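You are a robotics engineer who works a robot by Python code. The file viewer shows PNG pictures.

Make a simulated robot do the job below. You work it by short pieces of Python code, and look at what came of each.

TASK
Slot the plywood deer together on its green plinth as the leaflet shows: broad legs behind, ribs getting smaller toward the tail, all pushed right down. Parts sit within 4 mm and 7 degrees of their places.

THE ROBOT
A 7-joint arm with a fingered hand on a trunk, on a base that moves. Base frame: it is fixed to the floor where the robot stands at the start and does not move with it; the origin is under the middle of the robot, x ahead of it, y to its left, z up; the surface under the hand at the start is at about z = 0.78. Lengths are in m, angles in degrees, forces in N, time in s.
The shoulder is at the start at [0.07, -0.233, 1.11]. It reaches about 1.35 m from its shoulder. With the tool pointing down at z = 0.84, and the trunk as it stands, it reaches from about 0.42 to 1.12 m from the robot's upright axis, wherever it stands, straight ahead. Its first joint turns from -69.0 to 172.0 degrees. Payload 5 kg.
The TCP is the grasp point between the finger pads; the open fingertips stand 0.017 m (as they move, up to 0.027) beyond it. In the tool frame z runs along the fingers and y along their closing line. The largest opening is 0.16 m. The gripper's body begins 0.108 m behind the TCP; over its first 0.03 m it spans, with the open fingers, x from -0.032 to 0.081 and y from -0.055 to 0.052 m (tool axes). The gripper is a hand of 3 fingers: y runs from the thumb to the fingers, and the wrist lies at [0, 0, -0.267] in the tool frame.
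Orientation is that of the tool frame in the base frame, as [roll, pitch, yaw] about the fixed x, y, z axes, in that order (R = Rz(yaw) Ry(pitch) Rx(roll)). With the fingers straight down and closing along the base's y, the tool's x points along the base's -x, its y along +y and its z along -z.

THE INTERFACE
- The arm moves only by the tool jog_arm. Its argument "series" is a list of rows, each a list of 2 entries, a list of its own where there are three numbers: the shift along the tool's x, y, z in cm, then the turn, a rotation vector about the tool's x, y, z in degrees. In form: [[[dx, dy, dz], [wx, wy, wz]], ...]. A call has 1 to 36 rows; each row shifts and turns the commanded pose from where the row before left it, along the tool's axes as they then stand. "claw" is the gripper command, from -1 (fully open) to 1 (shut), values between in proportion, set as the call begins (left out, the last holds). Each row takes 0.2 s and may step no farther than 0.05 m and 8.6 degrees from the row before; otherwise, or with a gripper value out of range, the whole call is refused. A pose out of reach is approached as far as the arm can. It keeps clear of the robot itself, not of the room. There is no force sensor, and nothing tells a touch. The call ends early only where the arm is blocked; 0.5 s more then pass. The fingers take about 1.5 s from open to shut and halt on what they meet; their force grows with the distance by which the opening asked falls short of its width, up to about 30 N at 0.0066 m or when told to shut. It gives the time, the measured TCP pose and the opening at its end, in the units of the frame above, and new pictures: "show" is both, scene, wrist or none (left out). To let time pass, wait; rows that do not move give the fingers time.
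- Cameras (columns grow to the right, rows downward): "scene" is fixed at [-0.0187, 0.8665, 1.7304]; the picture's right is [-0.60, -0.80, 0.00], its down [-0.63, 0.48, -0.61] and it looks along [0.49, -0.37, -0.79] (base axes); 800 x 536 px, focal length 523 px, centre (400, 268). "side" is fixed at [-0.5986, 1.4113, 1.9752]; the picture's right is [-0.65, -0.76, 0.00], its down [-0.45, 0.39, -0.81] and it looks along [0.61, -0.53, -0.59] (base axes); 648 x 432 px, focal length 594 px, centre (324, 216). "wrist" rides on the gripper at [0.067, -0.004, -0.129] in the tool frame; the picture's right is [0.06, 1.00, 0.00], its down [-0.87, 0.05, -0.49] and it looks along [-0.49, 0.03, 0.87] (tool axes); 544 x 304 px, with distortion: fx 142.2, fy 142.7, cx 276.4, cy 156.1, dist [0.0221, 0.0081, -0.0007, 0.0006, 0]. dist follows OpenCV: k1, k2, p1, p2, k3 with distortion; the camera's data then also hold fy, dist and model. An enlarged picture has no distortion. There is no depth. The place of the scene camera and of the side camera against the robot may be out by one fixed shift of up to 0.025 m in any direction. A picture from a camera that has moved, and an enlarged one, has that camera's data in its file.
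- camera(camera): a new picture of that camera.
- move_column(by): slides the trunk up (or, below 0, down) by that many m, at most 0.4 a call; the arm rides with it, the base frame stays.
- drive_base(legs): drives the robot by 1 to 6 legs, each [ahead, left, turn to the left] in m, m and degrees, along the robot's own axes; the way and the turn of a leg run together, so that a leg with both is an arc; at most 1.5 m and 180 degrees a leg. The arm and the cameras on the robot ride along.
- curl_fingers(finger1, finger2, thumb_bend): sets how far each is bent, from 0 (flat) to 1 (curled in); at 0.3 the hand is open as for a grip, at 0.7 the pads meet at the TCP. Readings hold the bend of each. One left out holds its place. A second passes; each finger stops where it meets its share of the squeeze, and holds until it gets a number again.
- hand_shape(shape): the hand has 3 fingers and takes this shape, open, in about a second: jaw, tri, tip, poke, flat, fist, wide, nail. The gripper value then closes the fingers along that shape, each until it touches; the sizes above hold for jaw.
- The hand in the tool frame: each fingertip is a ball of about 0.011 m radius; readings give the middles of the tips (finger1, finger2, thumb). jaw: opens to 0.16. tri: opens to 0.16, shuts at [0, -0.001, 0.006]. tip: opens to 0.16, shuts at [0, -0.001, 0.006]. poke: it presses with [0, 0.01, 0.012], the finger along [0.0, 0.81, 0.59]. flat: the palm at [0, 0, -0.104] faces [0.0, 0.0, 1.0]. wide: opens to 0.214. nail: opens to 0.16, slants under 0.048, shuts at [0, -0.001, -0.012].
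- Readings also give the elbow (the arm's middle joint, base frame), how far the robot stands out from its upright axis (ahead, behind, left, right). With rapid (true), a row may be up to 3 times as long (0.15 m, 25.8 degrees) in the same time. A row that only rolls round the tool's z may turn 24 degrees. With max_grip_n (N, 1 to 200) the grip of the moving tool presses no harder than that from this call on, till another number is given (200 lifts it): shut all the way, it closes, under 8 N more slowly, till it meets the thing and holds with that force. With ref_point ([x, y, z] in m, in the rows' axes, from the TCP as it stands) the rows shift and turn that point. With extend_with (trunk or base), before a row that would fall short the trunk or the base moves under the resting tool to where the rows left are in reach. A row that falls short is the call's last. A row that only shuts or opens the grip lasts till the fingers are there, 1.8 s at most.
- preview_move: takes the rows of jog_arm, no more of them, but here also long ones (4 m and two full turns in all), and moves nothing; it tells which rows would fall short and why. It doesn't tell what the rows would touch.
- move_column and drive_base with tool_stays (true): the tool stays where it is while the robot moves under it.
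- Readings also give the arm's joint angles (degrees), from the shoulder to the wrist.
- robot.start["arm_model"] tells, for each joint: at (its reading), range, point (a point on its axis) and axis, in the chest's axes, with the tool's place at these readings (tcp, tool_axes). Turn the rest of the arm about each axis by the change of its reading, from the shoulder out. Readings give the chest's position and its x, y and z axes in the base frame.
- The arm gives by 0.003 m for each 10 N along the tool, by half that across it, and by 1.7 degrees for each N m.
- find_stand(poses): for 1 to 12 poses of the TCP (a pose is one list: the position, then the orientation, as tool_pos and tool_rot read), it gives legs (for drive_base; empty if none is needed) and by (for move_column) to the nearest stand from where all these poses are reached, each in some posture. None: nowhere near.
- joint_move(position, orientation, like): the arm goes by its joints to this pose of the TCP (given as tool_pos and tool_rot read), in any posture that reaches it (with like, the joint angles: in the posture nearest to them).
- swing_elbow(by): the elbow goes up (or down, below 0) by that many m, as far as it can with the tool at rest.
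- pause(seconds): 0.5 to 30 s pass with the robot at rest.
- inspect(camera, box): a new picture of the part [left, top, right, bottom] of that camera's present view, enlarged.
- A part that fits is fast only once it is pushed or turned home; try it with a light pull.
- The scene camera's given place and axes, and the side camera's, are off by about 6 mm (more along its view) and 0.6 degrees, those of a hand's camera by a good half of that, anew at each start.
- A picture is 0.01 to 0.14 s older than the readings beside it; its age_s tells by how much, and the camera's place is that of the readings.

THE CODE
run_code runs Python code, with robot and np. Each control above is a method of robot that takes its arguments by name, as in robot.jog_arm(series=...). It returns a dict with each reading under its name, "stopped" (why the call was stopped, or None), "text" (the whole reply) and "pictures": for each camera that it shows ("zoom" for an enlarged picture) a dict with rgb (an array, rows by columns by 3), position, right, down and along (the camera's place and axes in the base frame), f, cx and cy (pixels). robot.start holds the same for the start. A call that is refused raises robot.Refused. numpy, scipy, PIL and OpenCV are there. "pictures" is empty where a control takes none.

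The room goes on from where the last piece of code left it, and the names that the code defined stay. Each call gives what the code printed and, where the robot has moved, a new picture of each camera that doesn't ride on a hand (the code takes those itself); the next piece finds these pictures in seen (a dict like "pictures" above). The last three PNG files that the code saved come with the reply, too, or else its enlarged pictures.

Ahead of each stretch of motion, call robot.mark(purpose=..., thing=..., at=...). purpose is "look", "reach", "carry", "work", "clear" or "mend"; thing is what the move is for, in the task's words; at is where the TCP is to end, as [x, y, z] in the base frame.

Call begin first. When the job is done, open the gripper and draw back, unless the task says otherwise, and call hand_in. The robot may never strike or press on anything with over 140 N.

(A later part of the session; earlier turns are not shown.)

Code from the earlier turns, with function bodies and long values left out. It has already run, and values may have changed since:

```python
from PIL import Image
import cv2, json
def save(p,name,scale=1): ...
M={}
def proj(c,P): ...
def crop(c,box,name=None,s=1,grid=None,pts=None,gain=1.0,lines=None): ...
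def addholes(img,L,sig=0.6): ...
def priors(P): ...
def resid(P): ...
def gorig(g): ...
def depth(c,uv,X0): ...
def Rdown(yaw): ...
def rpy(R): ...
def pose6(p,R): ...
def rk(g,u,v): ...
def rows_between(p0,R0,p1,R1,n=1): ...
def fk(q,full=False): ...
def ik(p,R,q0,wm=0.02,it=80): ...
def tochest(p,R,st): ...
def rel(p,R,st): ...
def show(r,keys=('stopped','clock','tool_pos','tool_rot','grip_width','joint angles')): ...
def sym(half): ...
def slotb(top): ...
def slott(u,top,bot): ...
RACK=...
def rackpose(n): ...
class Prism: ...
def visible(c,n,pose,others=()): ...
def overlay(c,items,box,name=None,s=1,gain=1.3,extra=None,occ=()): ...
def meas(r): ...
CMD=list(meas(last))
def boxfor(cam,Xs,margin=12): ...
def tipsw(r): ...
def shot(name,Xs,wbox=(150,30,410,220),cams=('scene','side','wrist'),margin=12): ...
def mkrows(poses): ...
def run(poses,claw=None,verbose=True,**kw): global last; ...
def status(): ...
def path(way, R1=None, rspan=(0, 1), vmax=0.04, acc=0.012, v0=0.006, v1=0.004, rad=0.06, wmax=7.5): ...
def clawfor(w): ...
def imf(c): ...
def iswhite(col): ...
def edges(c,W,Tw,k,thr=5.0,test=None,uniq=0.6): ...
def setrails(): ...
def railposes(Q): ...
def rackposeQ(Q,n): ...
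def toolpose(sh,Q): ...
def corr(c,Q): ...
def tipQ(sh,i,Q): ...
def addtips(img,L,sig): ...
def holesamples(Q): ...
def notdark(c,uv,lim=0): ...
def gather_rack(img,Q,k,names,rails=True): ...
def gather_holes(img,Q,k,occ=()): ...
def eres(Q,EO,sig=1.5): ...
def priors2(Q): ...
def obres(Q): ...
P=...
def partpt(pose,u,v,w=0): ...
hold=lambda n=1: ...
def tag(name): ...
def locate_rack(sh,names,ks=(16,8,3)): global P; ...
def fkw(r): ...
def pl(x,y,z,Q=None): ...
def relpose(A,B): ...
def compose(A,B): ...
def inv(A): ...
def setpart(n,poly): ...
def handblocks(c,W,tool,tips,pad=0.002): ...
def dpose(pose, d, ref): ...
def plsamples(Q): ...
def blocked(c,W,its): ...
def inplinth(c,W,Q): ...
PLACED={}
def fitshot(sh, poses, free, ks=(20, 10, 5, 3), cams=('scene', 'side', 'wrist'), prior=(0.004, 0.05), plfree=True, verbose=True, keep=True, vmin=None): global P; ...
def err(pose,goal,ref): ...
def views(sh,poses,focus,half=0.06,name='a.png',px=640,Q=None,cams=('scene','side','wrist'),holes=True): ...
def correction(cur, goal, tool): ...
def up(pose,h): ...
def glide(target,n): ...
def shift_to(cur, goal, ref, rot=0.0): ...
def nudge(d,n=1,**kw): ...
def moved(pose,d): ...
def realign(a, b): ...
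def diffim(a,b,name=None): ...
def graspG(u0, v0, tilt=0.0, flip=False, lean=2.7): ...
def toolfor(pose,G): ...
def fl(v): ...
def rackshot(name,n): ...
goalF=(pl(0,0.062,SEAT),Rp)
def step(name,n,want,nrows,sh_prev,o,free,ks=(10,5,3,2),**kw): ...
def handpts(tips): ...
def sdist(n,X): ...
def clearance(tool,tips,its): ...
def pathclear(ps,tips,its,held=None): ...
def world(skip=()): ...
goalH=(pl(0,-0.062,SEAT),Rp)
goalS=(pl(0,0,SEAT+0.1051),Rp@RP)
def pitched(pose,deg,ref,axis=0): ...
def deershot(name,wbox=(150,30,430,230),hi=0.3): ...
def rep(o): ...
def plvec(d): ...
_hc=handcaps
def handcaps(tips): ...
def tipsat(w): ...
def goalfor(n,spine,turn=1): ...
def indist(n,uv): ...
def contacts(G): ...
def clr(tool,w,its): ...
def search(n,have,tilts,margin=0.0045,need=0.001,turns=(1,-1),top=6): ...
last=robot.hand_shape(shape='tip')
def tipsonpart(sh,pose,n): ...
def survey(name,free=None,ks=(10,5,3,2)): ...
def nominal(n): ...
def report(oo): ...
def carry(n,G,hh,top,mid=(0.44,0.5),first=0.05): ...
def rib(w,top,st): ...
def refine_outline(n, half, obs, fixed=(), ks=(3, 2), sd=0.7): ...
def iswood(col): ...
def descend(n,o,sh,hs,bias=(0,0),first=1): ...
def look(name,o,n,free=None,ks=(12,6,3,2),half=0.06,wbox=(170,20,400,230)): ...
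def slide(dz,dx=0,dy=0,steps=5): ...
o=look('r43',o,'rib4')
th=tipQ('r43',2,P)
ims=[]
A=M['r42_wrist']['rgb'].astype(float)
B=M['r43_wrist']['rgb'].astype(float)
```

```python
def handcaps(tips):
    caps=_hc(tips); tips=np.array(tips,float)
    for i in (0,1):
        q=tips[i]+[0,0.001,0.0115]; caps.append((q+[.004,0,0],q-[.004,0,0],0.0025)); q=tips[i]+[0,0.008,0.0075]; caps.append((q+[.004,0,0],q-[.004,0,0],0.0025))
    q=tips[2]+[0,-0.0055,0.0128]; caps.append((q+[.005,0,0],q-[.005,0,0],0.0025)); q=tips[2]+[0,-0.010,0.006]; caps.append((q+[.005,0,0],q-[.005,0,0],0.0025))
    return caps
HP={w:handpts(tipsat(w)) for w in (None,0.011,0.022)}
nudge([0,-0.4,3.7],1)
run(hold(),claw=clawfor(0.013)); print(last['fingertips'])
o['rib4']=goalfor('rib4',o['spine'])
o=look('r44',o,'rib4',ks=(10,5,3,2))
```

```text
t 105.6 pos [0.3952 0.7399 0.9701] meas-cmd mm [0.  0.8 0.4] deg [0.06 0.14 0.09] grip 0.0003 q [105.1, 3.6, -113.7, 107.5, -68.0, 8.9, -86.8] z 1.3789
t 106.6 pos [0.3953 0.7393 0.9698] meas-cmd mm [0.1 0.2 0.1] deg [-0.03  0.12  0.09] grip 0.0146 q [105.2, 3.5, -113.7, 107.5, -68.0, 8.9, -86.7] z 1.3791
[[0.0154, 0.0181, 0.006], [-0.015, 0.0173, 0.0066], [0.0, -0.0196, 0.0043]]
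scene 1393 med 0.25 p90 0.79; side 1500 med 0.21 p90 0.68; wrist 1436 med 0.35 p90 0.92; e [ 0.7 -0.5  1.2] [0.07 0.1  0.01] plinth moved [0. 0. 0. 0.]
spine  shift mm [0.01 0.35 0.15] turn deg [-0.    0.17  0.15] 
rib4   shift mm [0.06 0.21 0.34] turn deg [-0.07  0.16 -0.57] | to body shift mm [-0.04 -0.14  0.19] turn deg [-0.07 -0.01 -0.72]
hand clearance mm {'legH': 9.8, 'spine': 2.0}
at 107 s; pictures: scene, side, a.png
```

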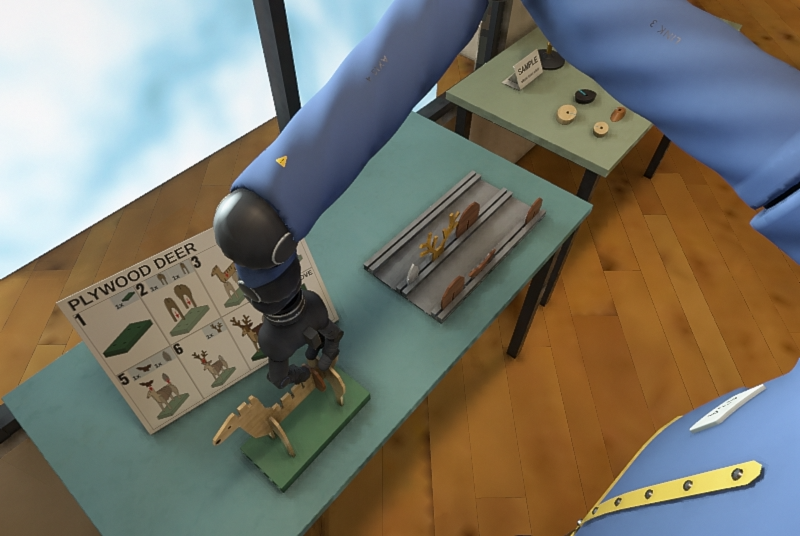

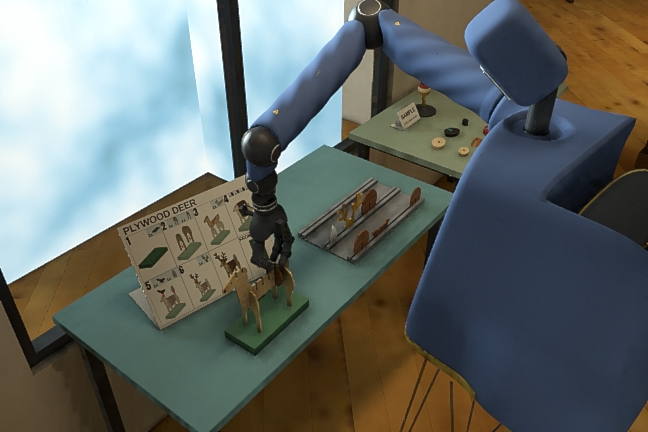

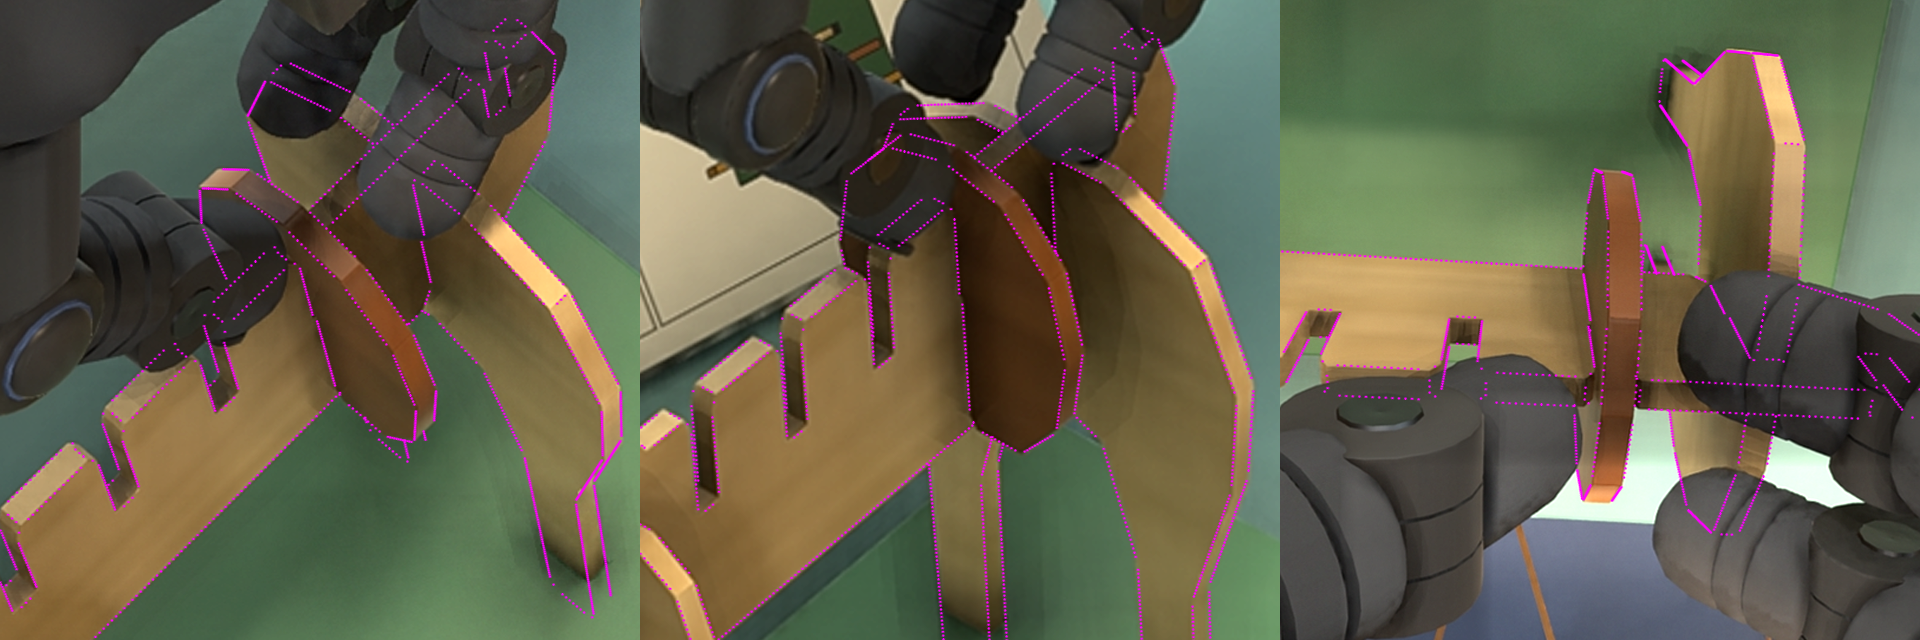

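```python
PLACED.update(o)
search('rib3',['rib4'],(0,10,-10),margin=0.004,top=4)
search('rib2',['rib4','rib3'],(0,10,-10,20,-20),margin=0.004,top=10)
search('rib1',['rib4','rib3','rib2'],(10,-10,15,-15,20,-20,30,-30),margin=0.004,top=10)
def prof(n,G_,have,turn=1,hs=(12,14,16,18,20,22,24)):
    goal=goalfor(n,goalS,turn); its=[('spine',goalS),('legF',goalF),('legH',goalH)]+[(m,goalfor(m,goalS)) for m in have]
    print(n,'margins',np.round(indist(n,contacts(G_))*1000,1))
    for h in hs:
        T_=toolfor(up(goal,h/1000),G_)
        print(' h',h,[{k:round(v*1000,1) for k,v in clearance(T_,tipsat(w),its).items() if v<0.008} for w in (None,0.012)])
prof('rib3',graspG(0,0.053),['rib4'])
```

```text
rib3 (turn,tilt,h,clear,u0,v0,margin,rackclear)
    [1.0, 0.0, 14.0, 2.8, 0.0, 53.0, 4.4, 24.0]
    [1.0, 10.0, 16.0, 2.5, 3.0, 52.0, 4.2, 24.0]
    [1.0, -10.0, 16.0, 2.5, -3.0, 52.0, 4.2, 24.0]
    [-1.0, 0.0, 22.0, 1.6, 0.0, 53.0, 4.4, 24.0]
rib2 (turn,tilt,h,clear,u0,v0,margin,rackclear)
    [1.0, 20.0, 16.0, 1.6, 10.0, 61.0, 4.4, 18.4]
    [1.0, -20.0, 16.0, 1.6, -10.0, 61.0, 4.4, 24.0]
    [-1.0, 0.0, 22.0, 2.9, 0.0, 64.0, 4.2, 24.0]
    [-1.0, 10.0, 22.0, 1.8, 6.0, 62.0, 4.5, 22.9]
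    [-1.0, -10.0, 22.0, 1.8, -6.0, 62.0, 4.5, 24.0]
    [-1.0, 20.0, 22.0, 1.5, 10.0, 61.0, 4.4, 18.4]
    [-1.0, -20.0, 22.0, 1.4, -10.0, 61.0, 4.4, 24.0]
    [1.0, 10.0, 24.0, 1.9, 15.0, 52.0, 4.5, 19.0]
    [1.0, -10.0, 24.0, 2.0, -15.0, 52.0, 4.4, 24.0]
rib1 (turn,tilt,h,clear,u0,v0,margin,rackclear)
    [1.0, 15.0, 16.0, 1.2, 15.0, 68.0, 4.1, 24.0]
    [1.0, 20.0, 16.0, 1.7, 17.0, 67.0, 4.4, 24.0]
    [1.0, -20.0, 16.0, 1.7, -17.0, 67.0, 4.3, 6.4]
    [1.0, 30.0, 16.0, 2.3, 19.0, 69.0, 4.0, 24.0]
    [1.0, -30.0, 16.0, 2.0, -23.0, 64.0, 4.2, 2.7]
    [1.0, 10.0, 20.0, 1.3, 16.0, 65.0, 4.2, 24.0]
    [1.0, -10.0, 20.0, 1.3, -16.0, 65.0, 4.1, 6.7]
    [1.0, -15.0, 22.0, 2.4, -20.0, 62.0, 4.3, 3.5]
    [-1.0, 30.0, 26.0, 1.4, 22.0, 65.0, 4.4, 24.0]
    [-1.0, -30.0, 26.0, 1.4, -22.0, 65.0, 4.4, 3.3]
rib3 margins [4.4 4.5 8. ]
 h 12 [{'spine': 1.1, 'rib4': 1.9}, {'spine': 2.1, 'rib4': 0.9}]
 h 14 [{'spine': 3.1, 'rib4': 3.5}, {'spine': 3.4, 'rib4': 2.5}]
 h 16 [{'spine': 5.1, 'rib4': 5.3}, {'spine': 3.9, 'rib4': 3.2}]
 h 18 [{'spine': 7.1, 'rib4': 7.1}, {'spine': 4.4, 'rib4': 4.5}]
 h 20 [{}, {'spine': 4.9, 'rib4': 6.0}]
 h 22 [{}, {'spine': 5.4, 'rib4': 7.6}]
 h 24 [{}, {'spine': 5.9}]
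at 107 s; pictures: none, as the robot has not moved
```

```python
def reach(n,G,thing,zt=1.03,w=0.024,mid=(0.44,0.52),lead=(0,0,0),bias=(-0.001,0,0.0003),zpre=0.09,rspan=(0.15,0.8),go=True):
    tg=toolfor(rackposeQ(P,n),G); tp=tg[0]+np.array(bias); back=-tg[1][:,2]*0.5+np.array([0,0,0.5])
    first=np.r_[CMD[0][:2],zt]+plvec(lead)
    ps=path([first,np.r_[mid,zt],tp+np.array([0,0,zpre]),tp],tg[1],rspan=rspan,rad=[0.03,0.15,0.04],acc=0.008,v1=0.002)
    pv=robot.preview_move(series=mkrows(ps[:36]))['text'].split('\n')[0]
    pc=pathclear(ps[1:],tipsat(w),world()); print(len(ps),pv,{k:v for k,v in pc.items() if v<20})
    return ps,pc,tg
def checkgrasp(name,n):
    s=rackshot(name,n); pt,Rt=locate_rack(name,[m for m in RACK if m not in PLACED])
    print('true-cmd',np.round((pt-CMD[0])*1000,1)); tipsonpart(name,rackposeQ(P,n),n); save(s['side'],'a.png',1.2); return pt,Rt
G=graspG(0,0.0525)
ps,pc,tg=reach('rib3',G,'rib')
assert min(pc.values())>0.5
robot.mark(purpose='reach',thing='second smallest rib',at=fl(tg[0]))
run(ps,claw=clawfor(0.024))
pt,Rt=checkgrasp('r30','rib3')
```

```text
26 every row is in reach {'legH': 15.3, 'spine': 4.3, 'rib3': 9.1, 'rib4': 12.6}
t 112.3 pos [0.4993 0.0556 0.8555] meas-cmd mm [-0.3  1.3 -1.2] deg [0.16 0.24 0.11] grip 0.0247 q [101.2, 65.3, -125.8, 100.2, -66.6, 1.3, -63.4] z 1.3764
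r30 n 855 med 0.3 e mm/deg [ 0.73 -0.7   0.23] [-0.17  0.02  0.03]
true-cmd [ 0.4  0.6 -1. ]
tips in part frame mm [[14.6, -22.7, 51.5], [-15.5, -22.4, 52.4], [-1.2, 24.9, 51.8]] margins [5.5 4.3 9.3]
at 112 s; pictures: scene, side, a.png
```

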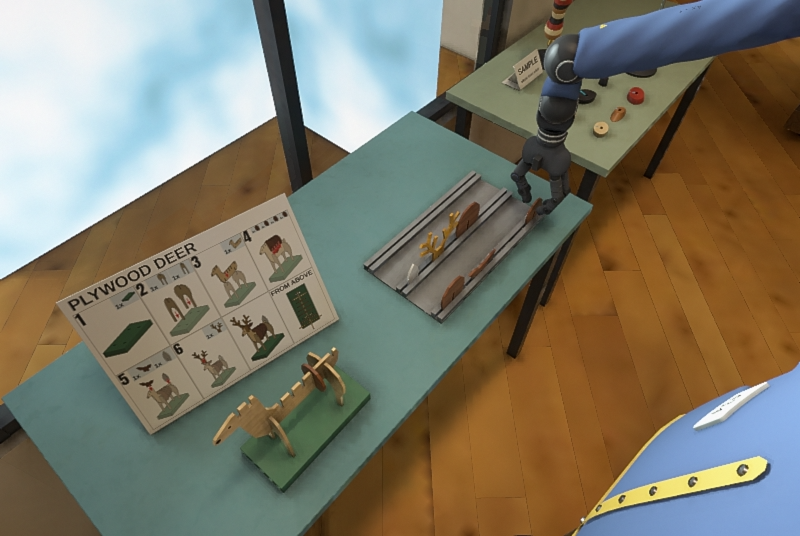

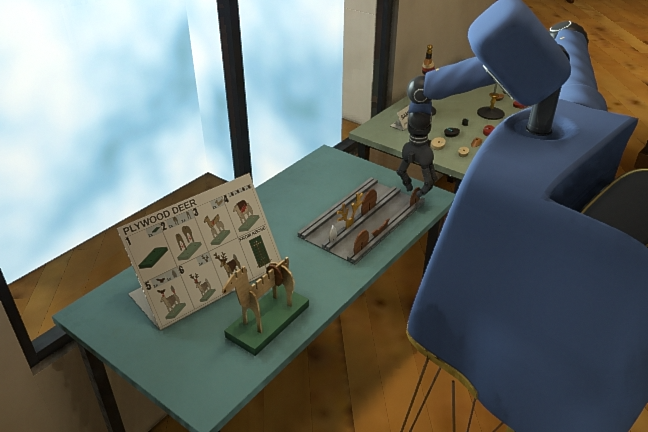

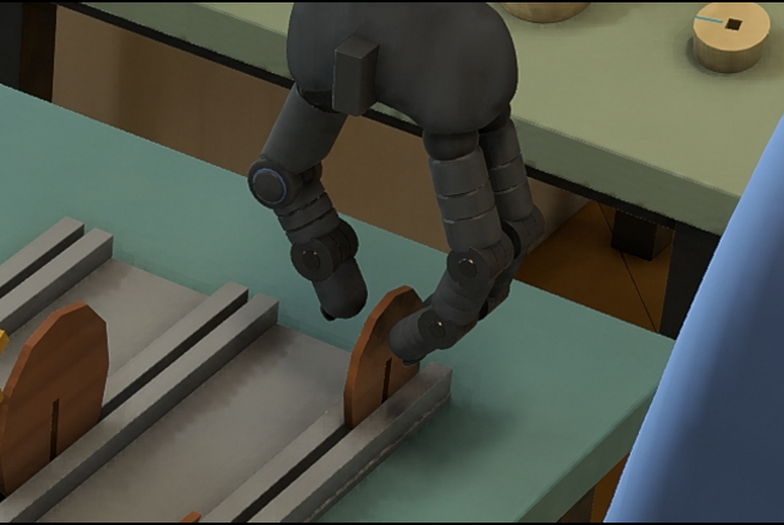

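```python
survey('d2')
run(hold(),claw=1.0); print(last['fingertips'])
ps,pc,goal=carry('rib3',G,0.0241+0.0376+0.004,1.07)
assert min(pc.values())>2
robot.mark(purpose='carry',thing='second smallest rib',at=fl(toolfor(up(goal,0.014),G)[0]))
run(ps)
def firstlook(name,n,G,wbox=(170,20,400,230)):
    deershot(name,wbox=wbox); o=dict(PLACED); o[n]=compose(meas(last),G)
    o,_=fitshot(name,o,[n],cams=('scene','side'),plfree=False,ks=(14,8,4,3),verbose=False); report({'spine':o['spine'],n:o[n]})
    o,_=fitshot(name,o,[n,'spine','legH'],plfree=False,ks=(14,8,4,3,2)); report({'spine':o['spine'],n:o[n]})
    views(name,o,o[n][0]+[0,0,0.01],0.07,'a.png',holes=False); return o
o=firstlook('r31','rib3',G)
```

```text
scene 2141 med 0.20 p90 0.55; side 2261 med 0.19 p90 0.53; e [0. 0. 0.] [0. 0. 0.] plinth moved [0. 0. 0. 0.]
legH   shift mm [ 0.05 -0.07 -0.05] turn deg [ 0.1   0.03 -0.01] 
legF   shift mm [-0.1   0.15  0.12] turn deg [ 0.01 -0.04  0.4 ] 
spine  shift mm [ 0.13  0.21 -0.03] turn deg [-0.02  0.15  0.13] 
rib4   shift mm [0.22 0.04 0.18] turn deg [-0.09  0.19 -0.46] | to body shift mm [ 0.01 -0.18  0.2 ] turn deg [-0.07  0.04 -0.59]
t 114.0 pos [0.4993 0.0556 0.8555] meas-cmd mm [-0.3  1.3 -1.2] deg [0.16 0.24 0.11] grip 0.0009 q [101.2, 65.3, -125.8, 100.2, -66.6, 1.3, -63.3] z 1.3764
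[[0.0148, 0.01, 0.0061], [-0.016, 0.0103, 0.0062], [-0.0002, -0.0121, 0.0034]]
27 every row is in reach {'held-spine': 5.3, 'held-rib4': 19.0}
t 119.9 pos [0.3881 0.7638 1.0239] meas-cmd mm [-1.9  0.4 -0.3] deg [0.04 0.37 0.05] grip 0.0006 q [107.7, 3.1, -109.7, 107.9, -69.7, 11.6, -84.6] z 1.3822
spine  shift mm [ 0.13  0.21 -0.03] turn deg [-0.02  0.15  0.13] 
rib3   shift mm [-0.65  3.17 66.63] turn deg [-0.6   0.15  1.4 ] | to body shift mm [-0.8   2.95 66.66] turn deg [-0.58  0.    1.27]
scene 1527 med 0.23 p90 0.88; side 1624 med 0.19 p90 0.69; wrist 1952 med 0.26 p90 0.69; e [0.4 0.7 0.9] [-0.01  0.2   0.03] plinth moved [0. 0. 0. 0.]
spine  shift mm [0.06 0.24 0.1 ] turn deg [-0.01  0.16  0.13] 
rib3   shift mm [-0.76  3.14 66.66] turn deg [-0.54 -0.05  1.1 ] | to body shift mm [-0.84  2.9  66.56] turn deg [-0.53 -0.21  0.97]
at 120 s; pictures: scene, side, a.png
```

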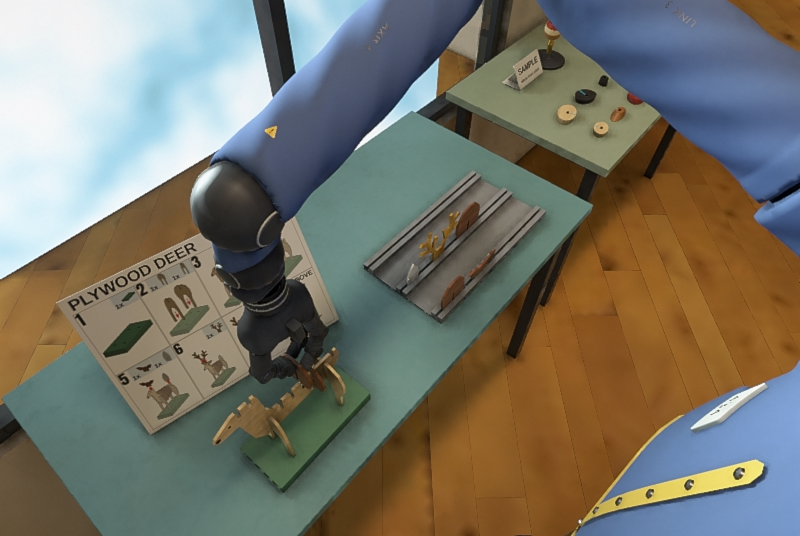

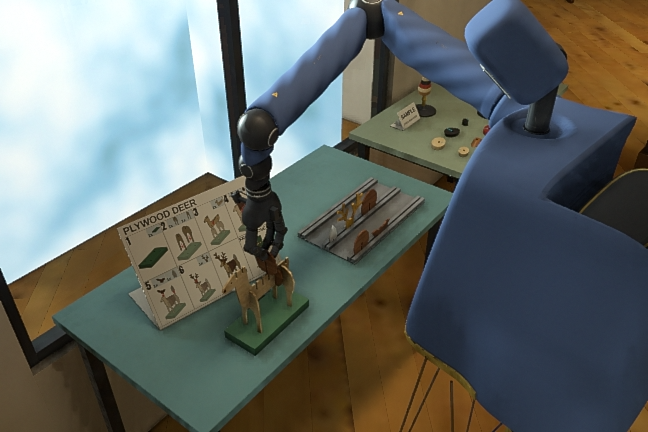

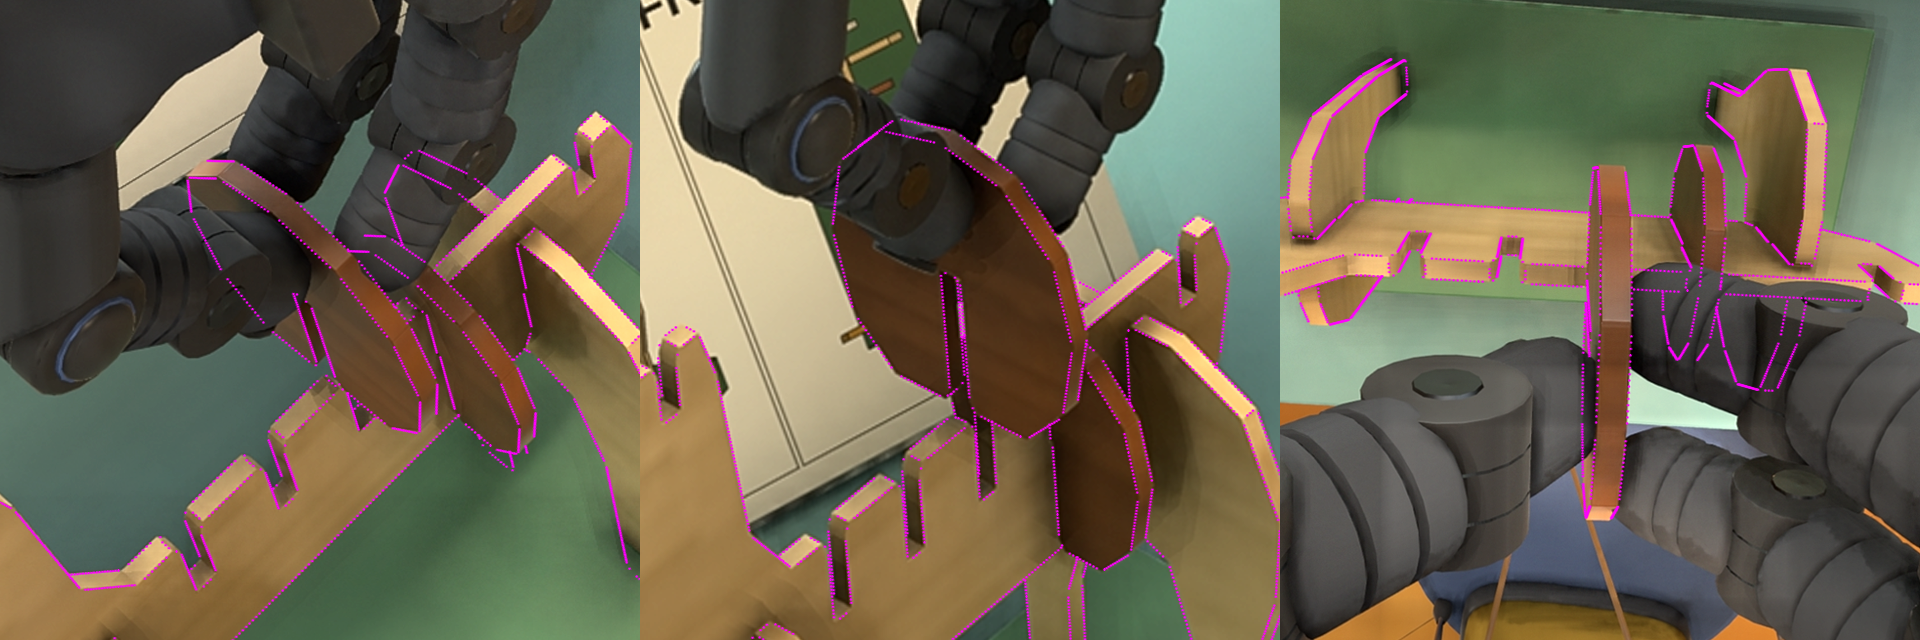

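```python
o=descend('rib3',o,'r31',[63.5,60,55,49,44,40],first=2,bias=(0,-0.2))
o=look('r32',o,'rib3')
```

```text
t 121.6 pos [0.3897 0.7614 0.9979] meas-cmd mm [-2.   1.1  0.2] deg [0.36 0.22 0.12] grip 0.0006 q [106.4, 3.5, -111.3, 107.7, -67.9, 10.1, -84.3] z 1.3796
scene 1438 med 0.31 p90 1.03; side 1593 med 0.18 p90 0.72; wrist 1709 med 0.36 p90 1.03; e [-0.1 -0.7  2.5] [0.11 0.05 0.05] plinth moved [0. 0. 0. 0.]
spine  shift mm [-0.16 -0.3   0.52] turn deg [0.05 0.08 0.09] 
rib3   shift mm [ 0.75 -0.67 42.42] turn deg [0.4  0.14 0.19] | to body shift mm [ 0.89 -0.37 41.91] turn deg [0.35 0.07 0.1 ]
hand clearance mm {'spine': 19.4}
at 122 s; pictures: scene, side, a.png
```

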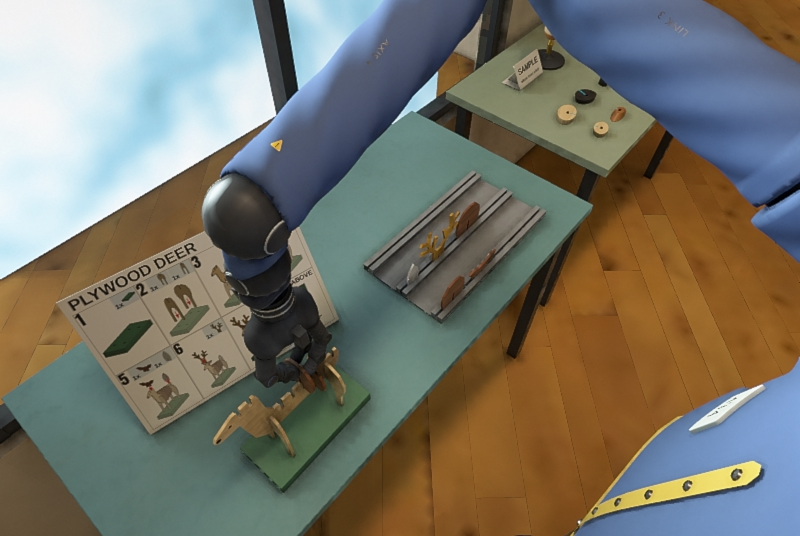

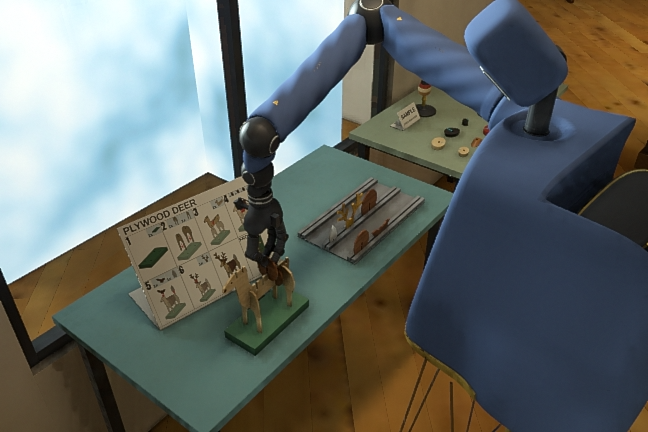

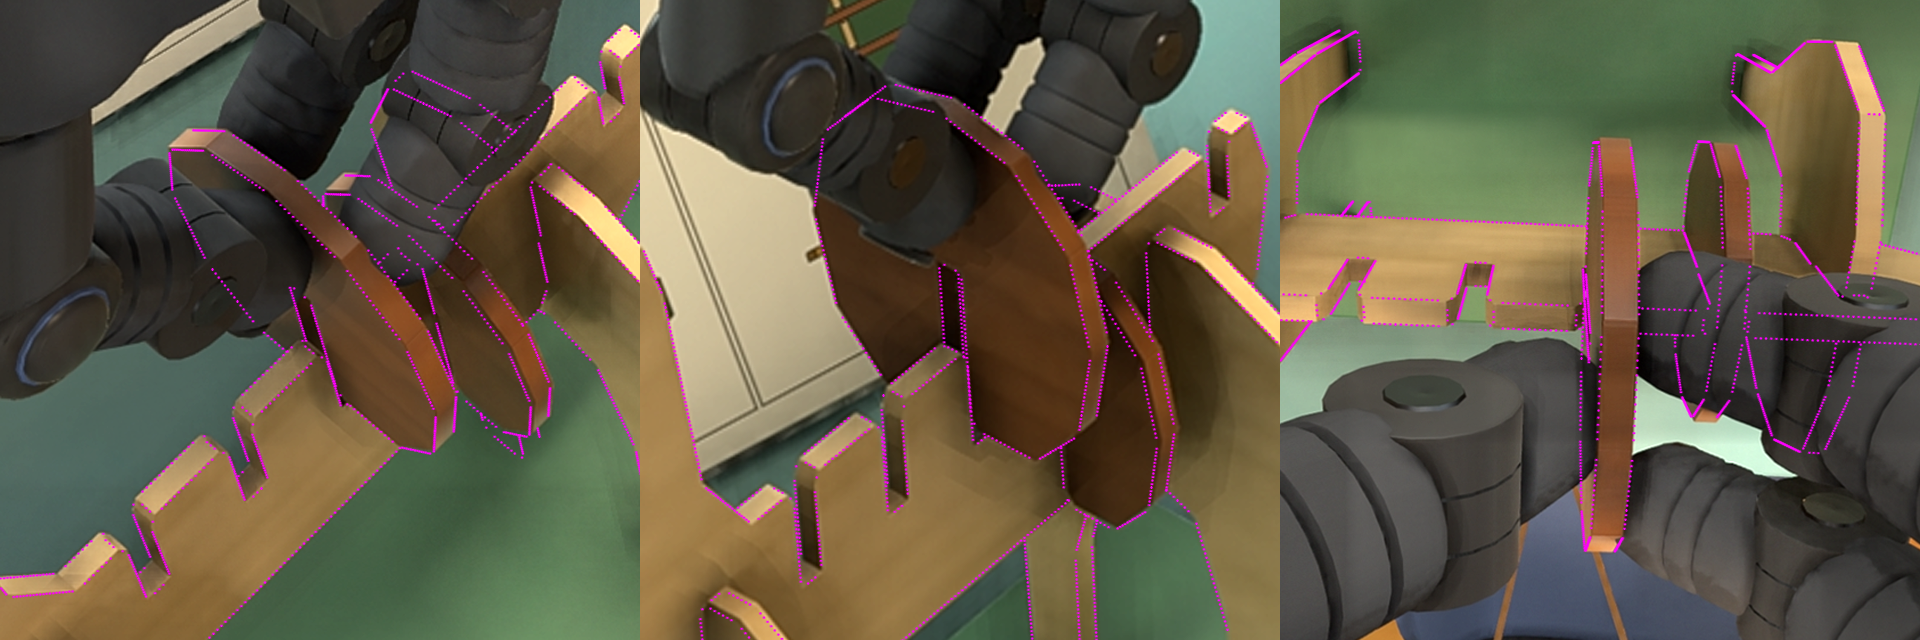

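```python
def look(name,o,n,ks=(12,6,3,2),half=0.065,wbox=(170,20,400,230)):
    deershot(name,wbox=wbox); o,_=fitshot(name,o,list(o),plfree=False,ks=ks,prior=(0.002,0.02)); report({k:o[k] for k in ('spine',n)})
    views(name,o,o[n][0]+[0,0,0.01],half,'a.png',holes=False)
    T_=toolpose(name,P); print('hand clearance mm',{k:round(v*1000,1) for k,v in clearance(T_,last['fingertips'],[(m,o[m]) for m in o if m!=n]).items() if v<0.02})
    return o
slide(-27.5,-0.8,0.5,7); o['rib3']=moved(o['rib3'],[-0.8,0.5,-27])
o=look('r33',o,'rib3')
```

```text
t 123.3 pos [0.3893 0.7616 0.9697] meas-cmd mm [-1.5  1.  -0.5] deg [0.36 0.22 0.12] grip 0.0007 q [104.4, 2.9, -112.6, 107.0, -67.1, 8.0, -84.5] z 1.3796
scene 1834 med 0.23 p90 0.74; side 2025 med 0.19 p90 0.65; wrist 1438 med 0.35 p90 0.87; e [ 1.  -1.2  0.9] [-0.07  0.1  -0.  ] plinth moved [0. 0. 0. 0.]
spine  shift mm [ 0.27 -0.07  0.01] turn deg [-0.02  0.16  0.12] 
rib3   shift mm [ 0.47 -0.32 12.96] turn deg [0.27 0.04 0.11] | to body shift mm [ 0.17 -0.26 12.95] turn deg [ 0.29 -0.11 -0.01]
hand clearance mm {'spine': -0.6, 'rib4': 0.8}
at 123 s; pictures: scene, side, a.png
```

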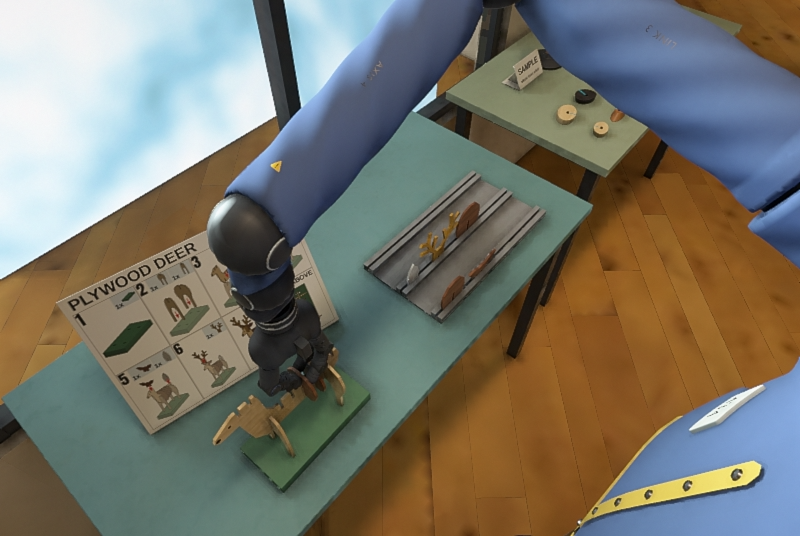

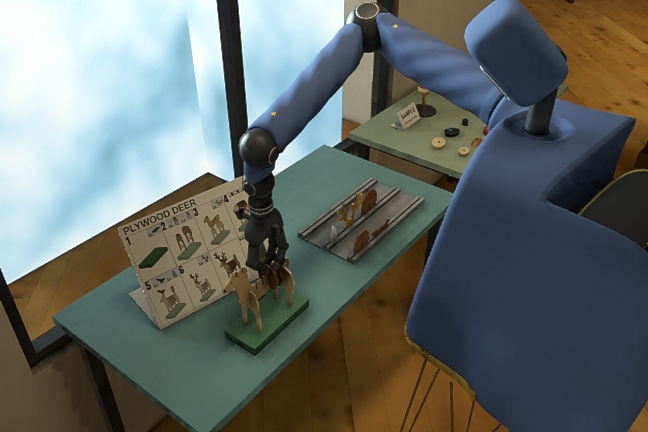

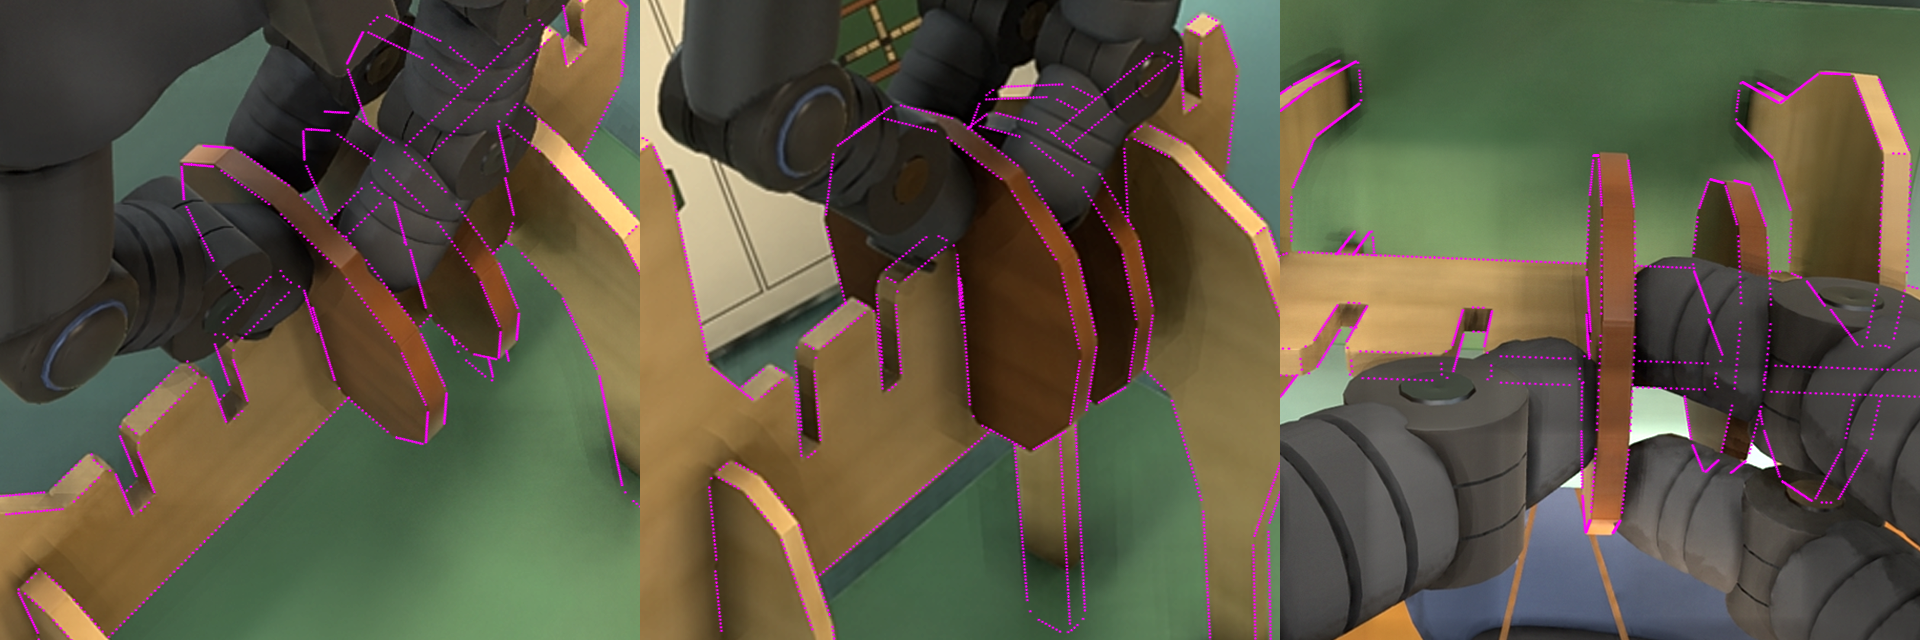

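```python
robot.mark(purpose='clear',thing='second smallest rib',at=fl(CMD[0]+[0,0,0.06]))
nudge([0,0,3],3,claw=clawfor(0.011)); print(last['fingertips'])
o['rib3']=goalfor('rib3',o['spine'])
o=look('r34',o,'rib3',ks=(10,5,3,2))
for a in ((0.010,0.0605,20),(-0.010,0.0605,-20),(0.012,0.059,25),(-0.012,0.059,-25)):
    prof('rib2',graspG(*a),['rib4','rib3'],hs=(14,16,18,20,24,40))
```

```text
t 125.2 pos [0.3896 0.7608 0.9732] meas-cmd mm [-1.2  0.2  0. ] deg [0.36 0.22 0.12] grip 0.0111 q [104.6, 3.0, -112.5, 107.1, -67.2, 8.2, -84.5] z 1.3795
[[0.0147, 0.0158, 0.0056], [-0.0146, 0.0157, 0.0062], [0.0006, -0.0186, 0.0056]]
scene 1850 med 0.24 p90 0.70; side 1969 med 0.19 p90 0.60; wrist 1398 med 0.31 p90 0.86; e [1.  0.3 0.9] [ 0.03  0.13 -0.07] plinth moved [0. 0. 0. 0.]
spine  shift mm [0.22 0.15 0.09] turn deg [-0.01  0.14  0.11] 
rib3   shift mm [0.02 0.31 0.38] turn deg [-0.02 -0.02 -0.28] | to body shift mm [-0.22  0.15  0.29] turn deg [-0.01 -0.16 -0.39]
hand clearance mm {'spine': 3.3, 'rib4': 1.5}
rib2 margins [4.7 5.2 8. ]
 h 14 [{'spine': 7.0, 'rib3': 0.8}, {'spine': 6.5, 'rib3': -0.7}]
 h 16 [{'spine': 7.4, 'rib3': 2.0}, {'spine': 7.1, 'rib3': 1.1}]
 h 18 [{'spine': 7.5, 'rib3': 3.6}, {'spine': 7.1, 'rib3': 2.5}]
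 h 20 [{'spine': 7.6, 'rib3': 5.4}, {'spine': 7.1, 'rib3': 3.3}]
 h 24 [{'spine': 7.9}, {'spine': 7.5, 'rib3': 6.0}]
 h 40 [{}, {}]
rib2 margins [5.2 4.7 8. ]
 h 14 [{'spine': 7.0, 'rib3': 0.8}, {'spine': 6.5, 'rib3': -0.7}]
 h 16 [{'spine': 7.4, 'rib3': 2.0}, {'spine': 7.1, 'rib3': 1.1}]
 h 18 [{'spine': 7.5, 'rib3': 3.6}, {'spine': 7.1, 'rib3': 2.5}]
 h 20 [{'spine': 7.6, 'rib3': 5.4}, {'spine': 7.1, 'rib3': 3.3}]
 h 24 [{'spine': 7.9}, {'spine': 7.5, 'rib3': 5.9}]
 h 40 [{}, {}]
rib2 margins [5.4 6.  9. ]
 h 14 [{'spine': 6.4, 'rib3': 0.5}, {'spine': 6.0, 'rib3': -1.3}]
 h 16 [{'rib3': 1.1}, {'spine': 7.6, 'rib3': -0.1}]
 h 18 [{'rib3': 2.3}, {'rib3': 1.5}]
 h 20 [{'rib3': 3.8}, {'rib3': 2.5}]
 h 24 [{'rib3': 7.4}, {'rib3': 4.7}]
 h 40 [{}, {}]
rib2 margins [6.1 5.4 9. ]
 h 14 [{'spine': 6.4, 'rib3': 0.5}, {'spine': 6.0, 'rib3': -1.3}]
 h 16 [{'rib3': 1.1}, {'spine': 7.6, 'rib3': -0.1}]
 h 18 [{'rib3': 2.3}, {'rib3': 1.5}]
 h 20 [{'rib3': 3.8}, {'rib3': 2.5}]
 h 24 [{'rib3': 7.4}, {'rib3': 4.7}]
 h 40 [{}, {}]
at 125 s; pictures: scene, side, a.png
```

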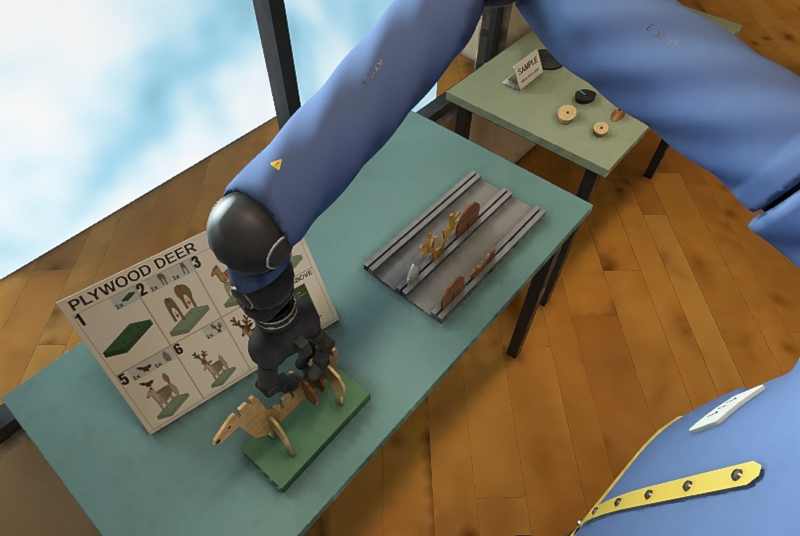

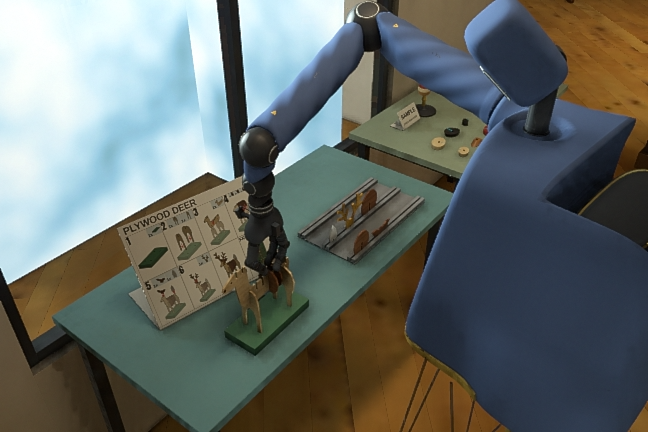

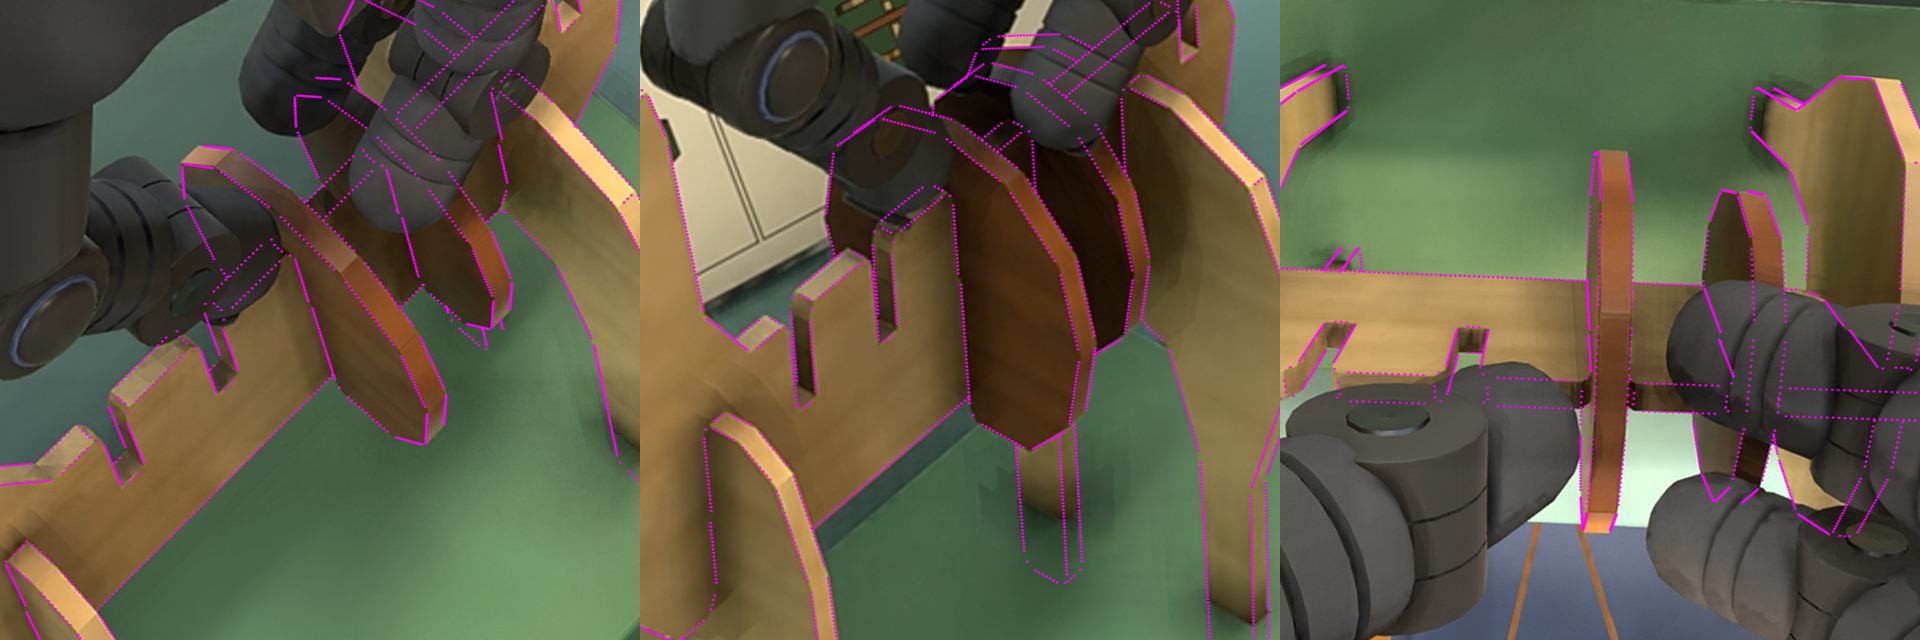

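```python
PLACED.update(o)
def reach2(n,G,thing,zt=1.04,w=0.024,mid=(0.44,0.52),lead=(0,-8,0),bias=(-0.001,-0.0005,0.0008),dpre=0.035,rspan=(0.18,0.9),zpre=0.07):
    tg=toolfor(rackposeQ(P,n),G); tp=tg[0]+np.array(bias); pre=tp+np.array([0,0,dpre])
    ps=path([np.r_[CMD[0][:2],zt]+plvec(lead),np.r_[mid,zt],pre+np.array([0,0,zpre]),pre],tg[1],rspan=rspan,rad=[0.03,0.15,0.04],acc=0.008,v1=0.008)
    ps2=[(pre+(tp-pre)*f,tg[1]) for f in (0.1,0.3,0.58,0.83,0.96,1)]
    pv=robot.preview_move(series=mkrows((ps+ps2)[:36]))['text'].split('\n')[0]
    pc=pathclear(ps,last['fingertips'],world()); sv=list(CMD); CMD[0],CMD[1]=ps[-1]; pc2=pathclear(ps2,tipsat(w),world()); CMD[0],CMD[1]=sv
    print(len(ps),pv,{k:v for k,v in pc.items() if v<20},{k:v for k,v in pc2.items() if v<20})
    return ps,ps2,min(min(pc.values()),min(pc2.values())),tg
G=graspG(0.010,0.0605,20)
Tg=toolfor(goalfor('rib2',PLACED['spine']),G); print('tool z axis at deer',Tg[1][:,2],np.round(ik(*tochest(*Tg,(-0.2055,0.5574,5,0.27)),last['joint angles'])[0]))
Tg=toolfor(rackposeQ(P,'rib2'),G); print('at rack',Tg[1][:,2],np.round(ik(*tochest(*Tg,(-0.2055,0.5574,5,0.27)),last['joint angles'])[0]))
G2=graspG(-0.010,0.0605,-20)
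for ps_ in (goalfor('rib2',PLACED['spine']),rackposeQ(P,'rib2')): print(np.round(ik(*tochest(*toolfor(ps_,G2),(-0.2055,0.5574,5,0.27)),last['joint angles'])[0]))
ps,ps2,mc,tg=reach2('rib2',G,'rib')
```

```text
tool z axis at deer [-0.3248 -0.1225 -0.9378] [ 103.   -4. -118.   88.  -67.   34.  -98.]
at rack [-0.1148  0.3252 -0.9386] [  80.   57. -100.  112.  -62.    4.  -44.]
[ 106.   -4. -117.  115.  -67.  -14.  -70.]
[ 100.   25. -129.  114.  -74.   -6.  -10.]
20 every row is in reach {'spine': 4.1, 'rib2': 17.2, 'rib3': 3.5, 'rib4': 1.7} {'rib2': 9.2, 'antl': 18.8}
at 125 s; pictures: scene, side
```

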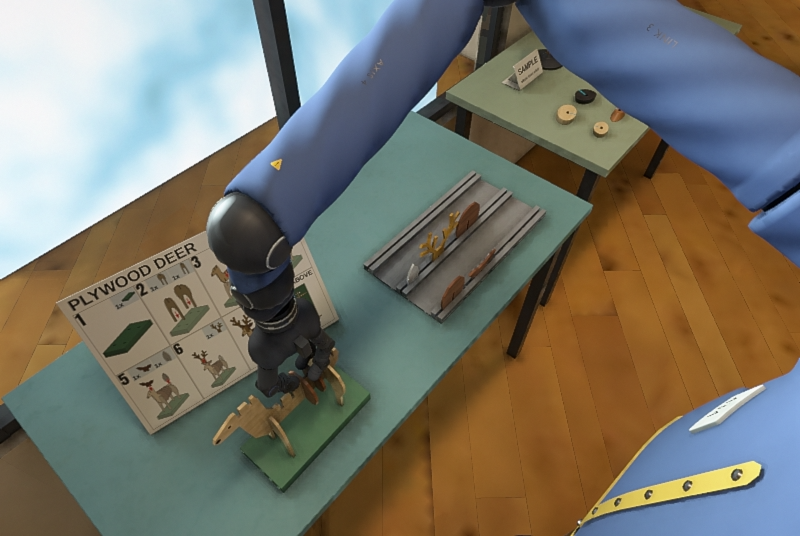

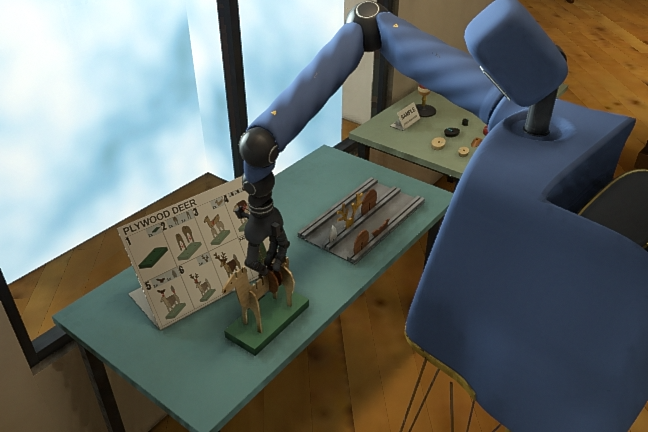

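```python
robot.mark(purpose='reach',thing='second largest rib',at=fl(tg[0]))
run(ps); 
if not last['stopped']: run(ps2,claw=clawfor(0.024))
pt,Rt=checkgrasp('r20','rib2')
```

```text
t 129.8 pos [0.4368 0.3665 0.8981] meas-cmd mm [ 1.1  1.  -1.8] deg [-0.02  0.09  0.14] grip 0.0112 q [94.2, 56.4, -114.2, 116.0, -56.8, 7.6, -39.3] z 1.3809
t 131.2 pos [0.4347 0.3668 0.8635] meas-cmd mm [-1.   1.3 -1.4] deg [-0.02  0.09  0.14] grip 0.0233 q [91.1, 55.8, -114.6, 114.4, -54.8, 5.7, -40.9] z 1.3809
r20 n 1062 med 0.45 e mm/deg [ 0.73 -0.09  0.48] [-0.16  0.27  0.01]
true-cmd [-0.3  1.2 -0.9]
tips in part frame mm [[23.6, -22.9, 54.0], [-4.5, -21.5, 65.0], [8.7, 23.1, 58.9]] margins [ 5.7  5.5 10.4]
at 131 s; pictures: scene, side, a.png
```

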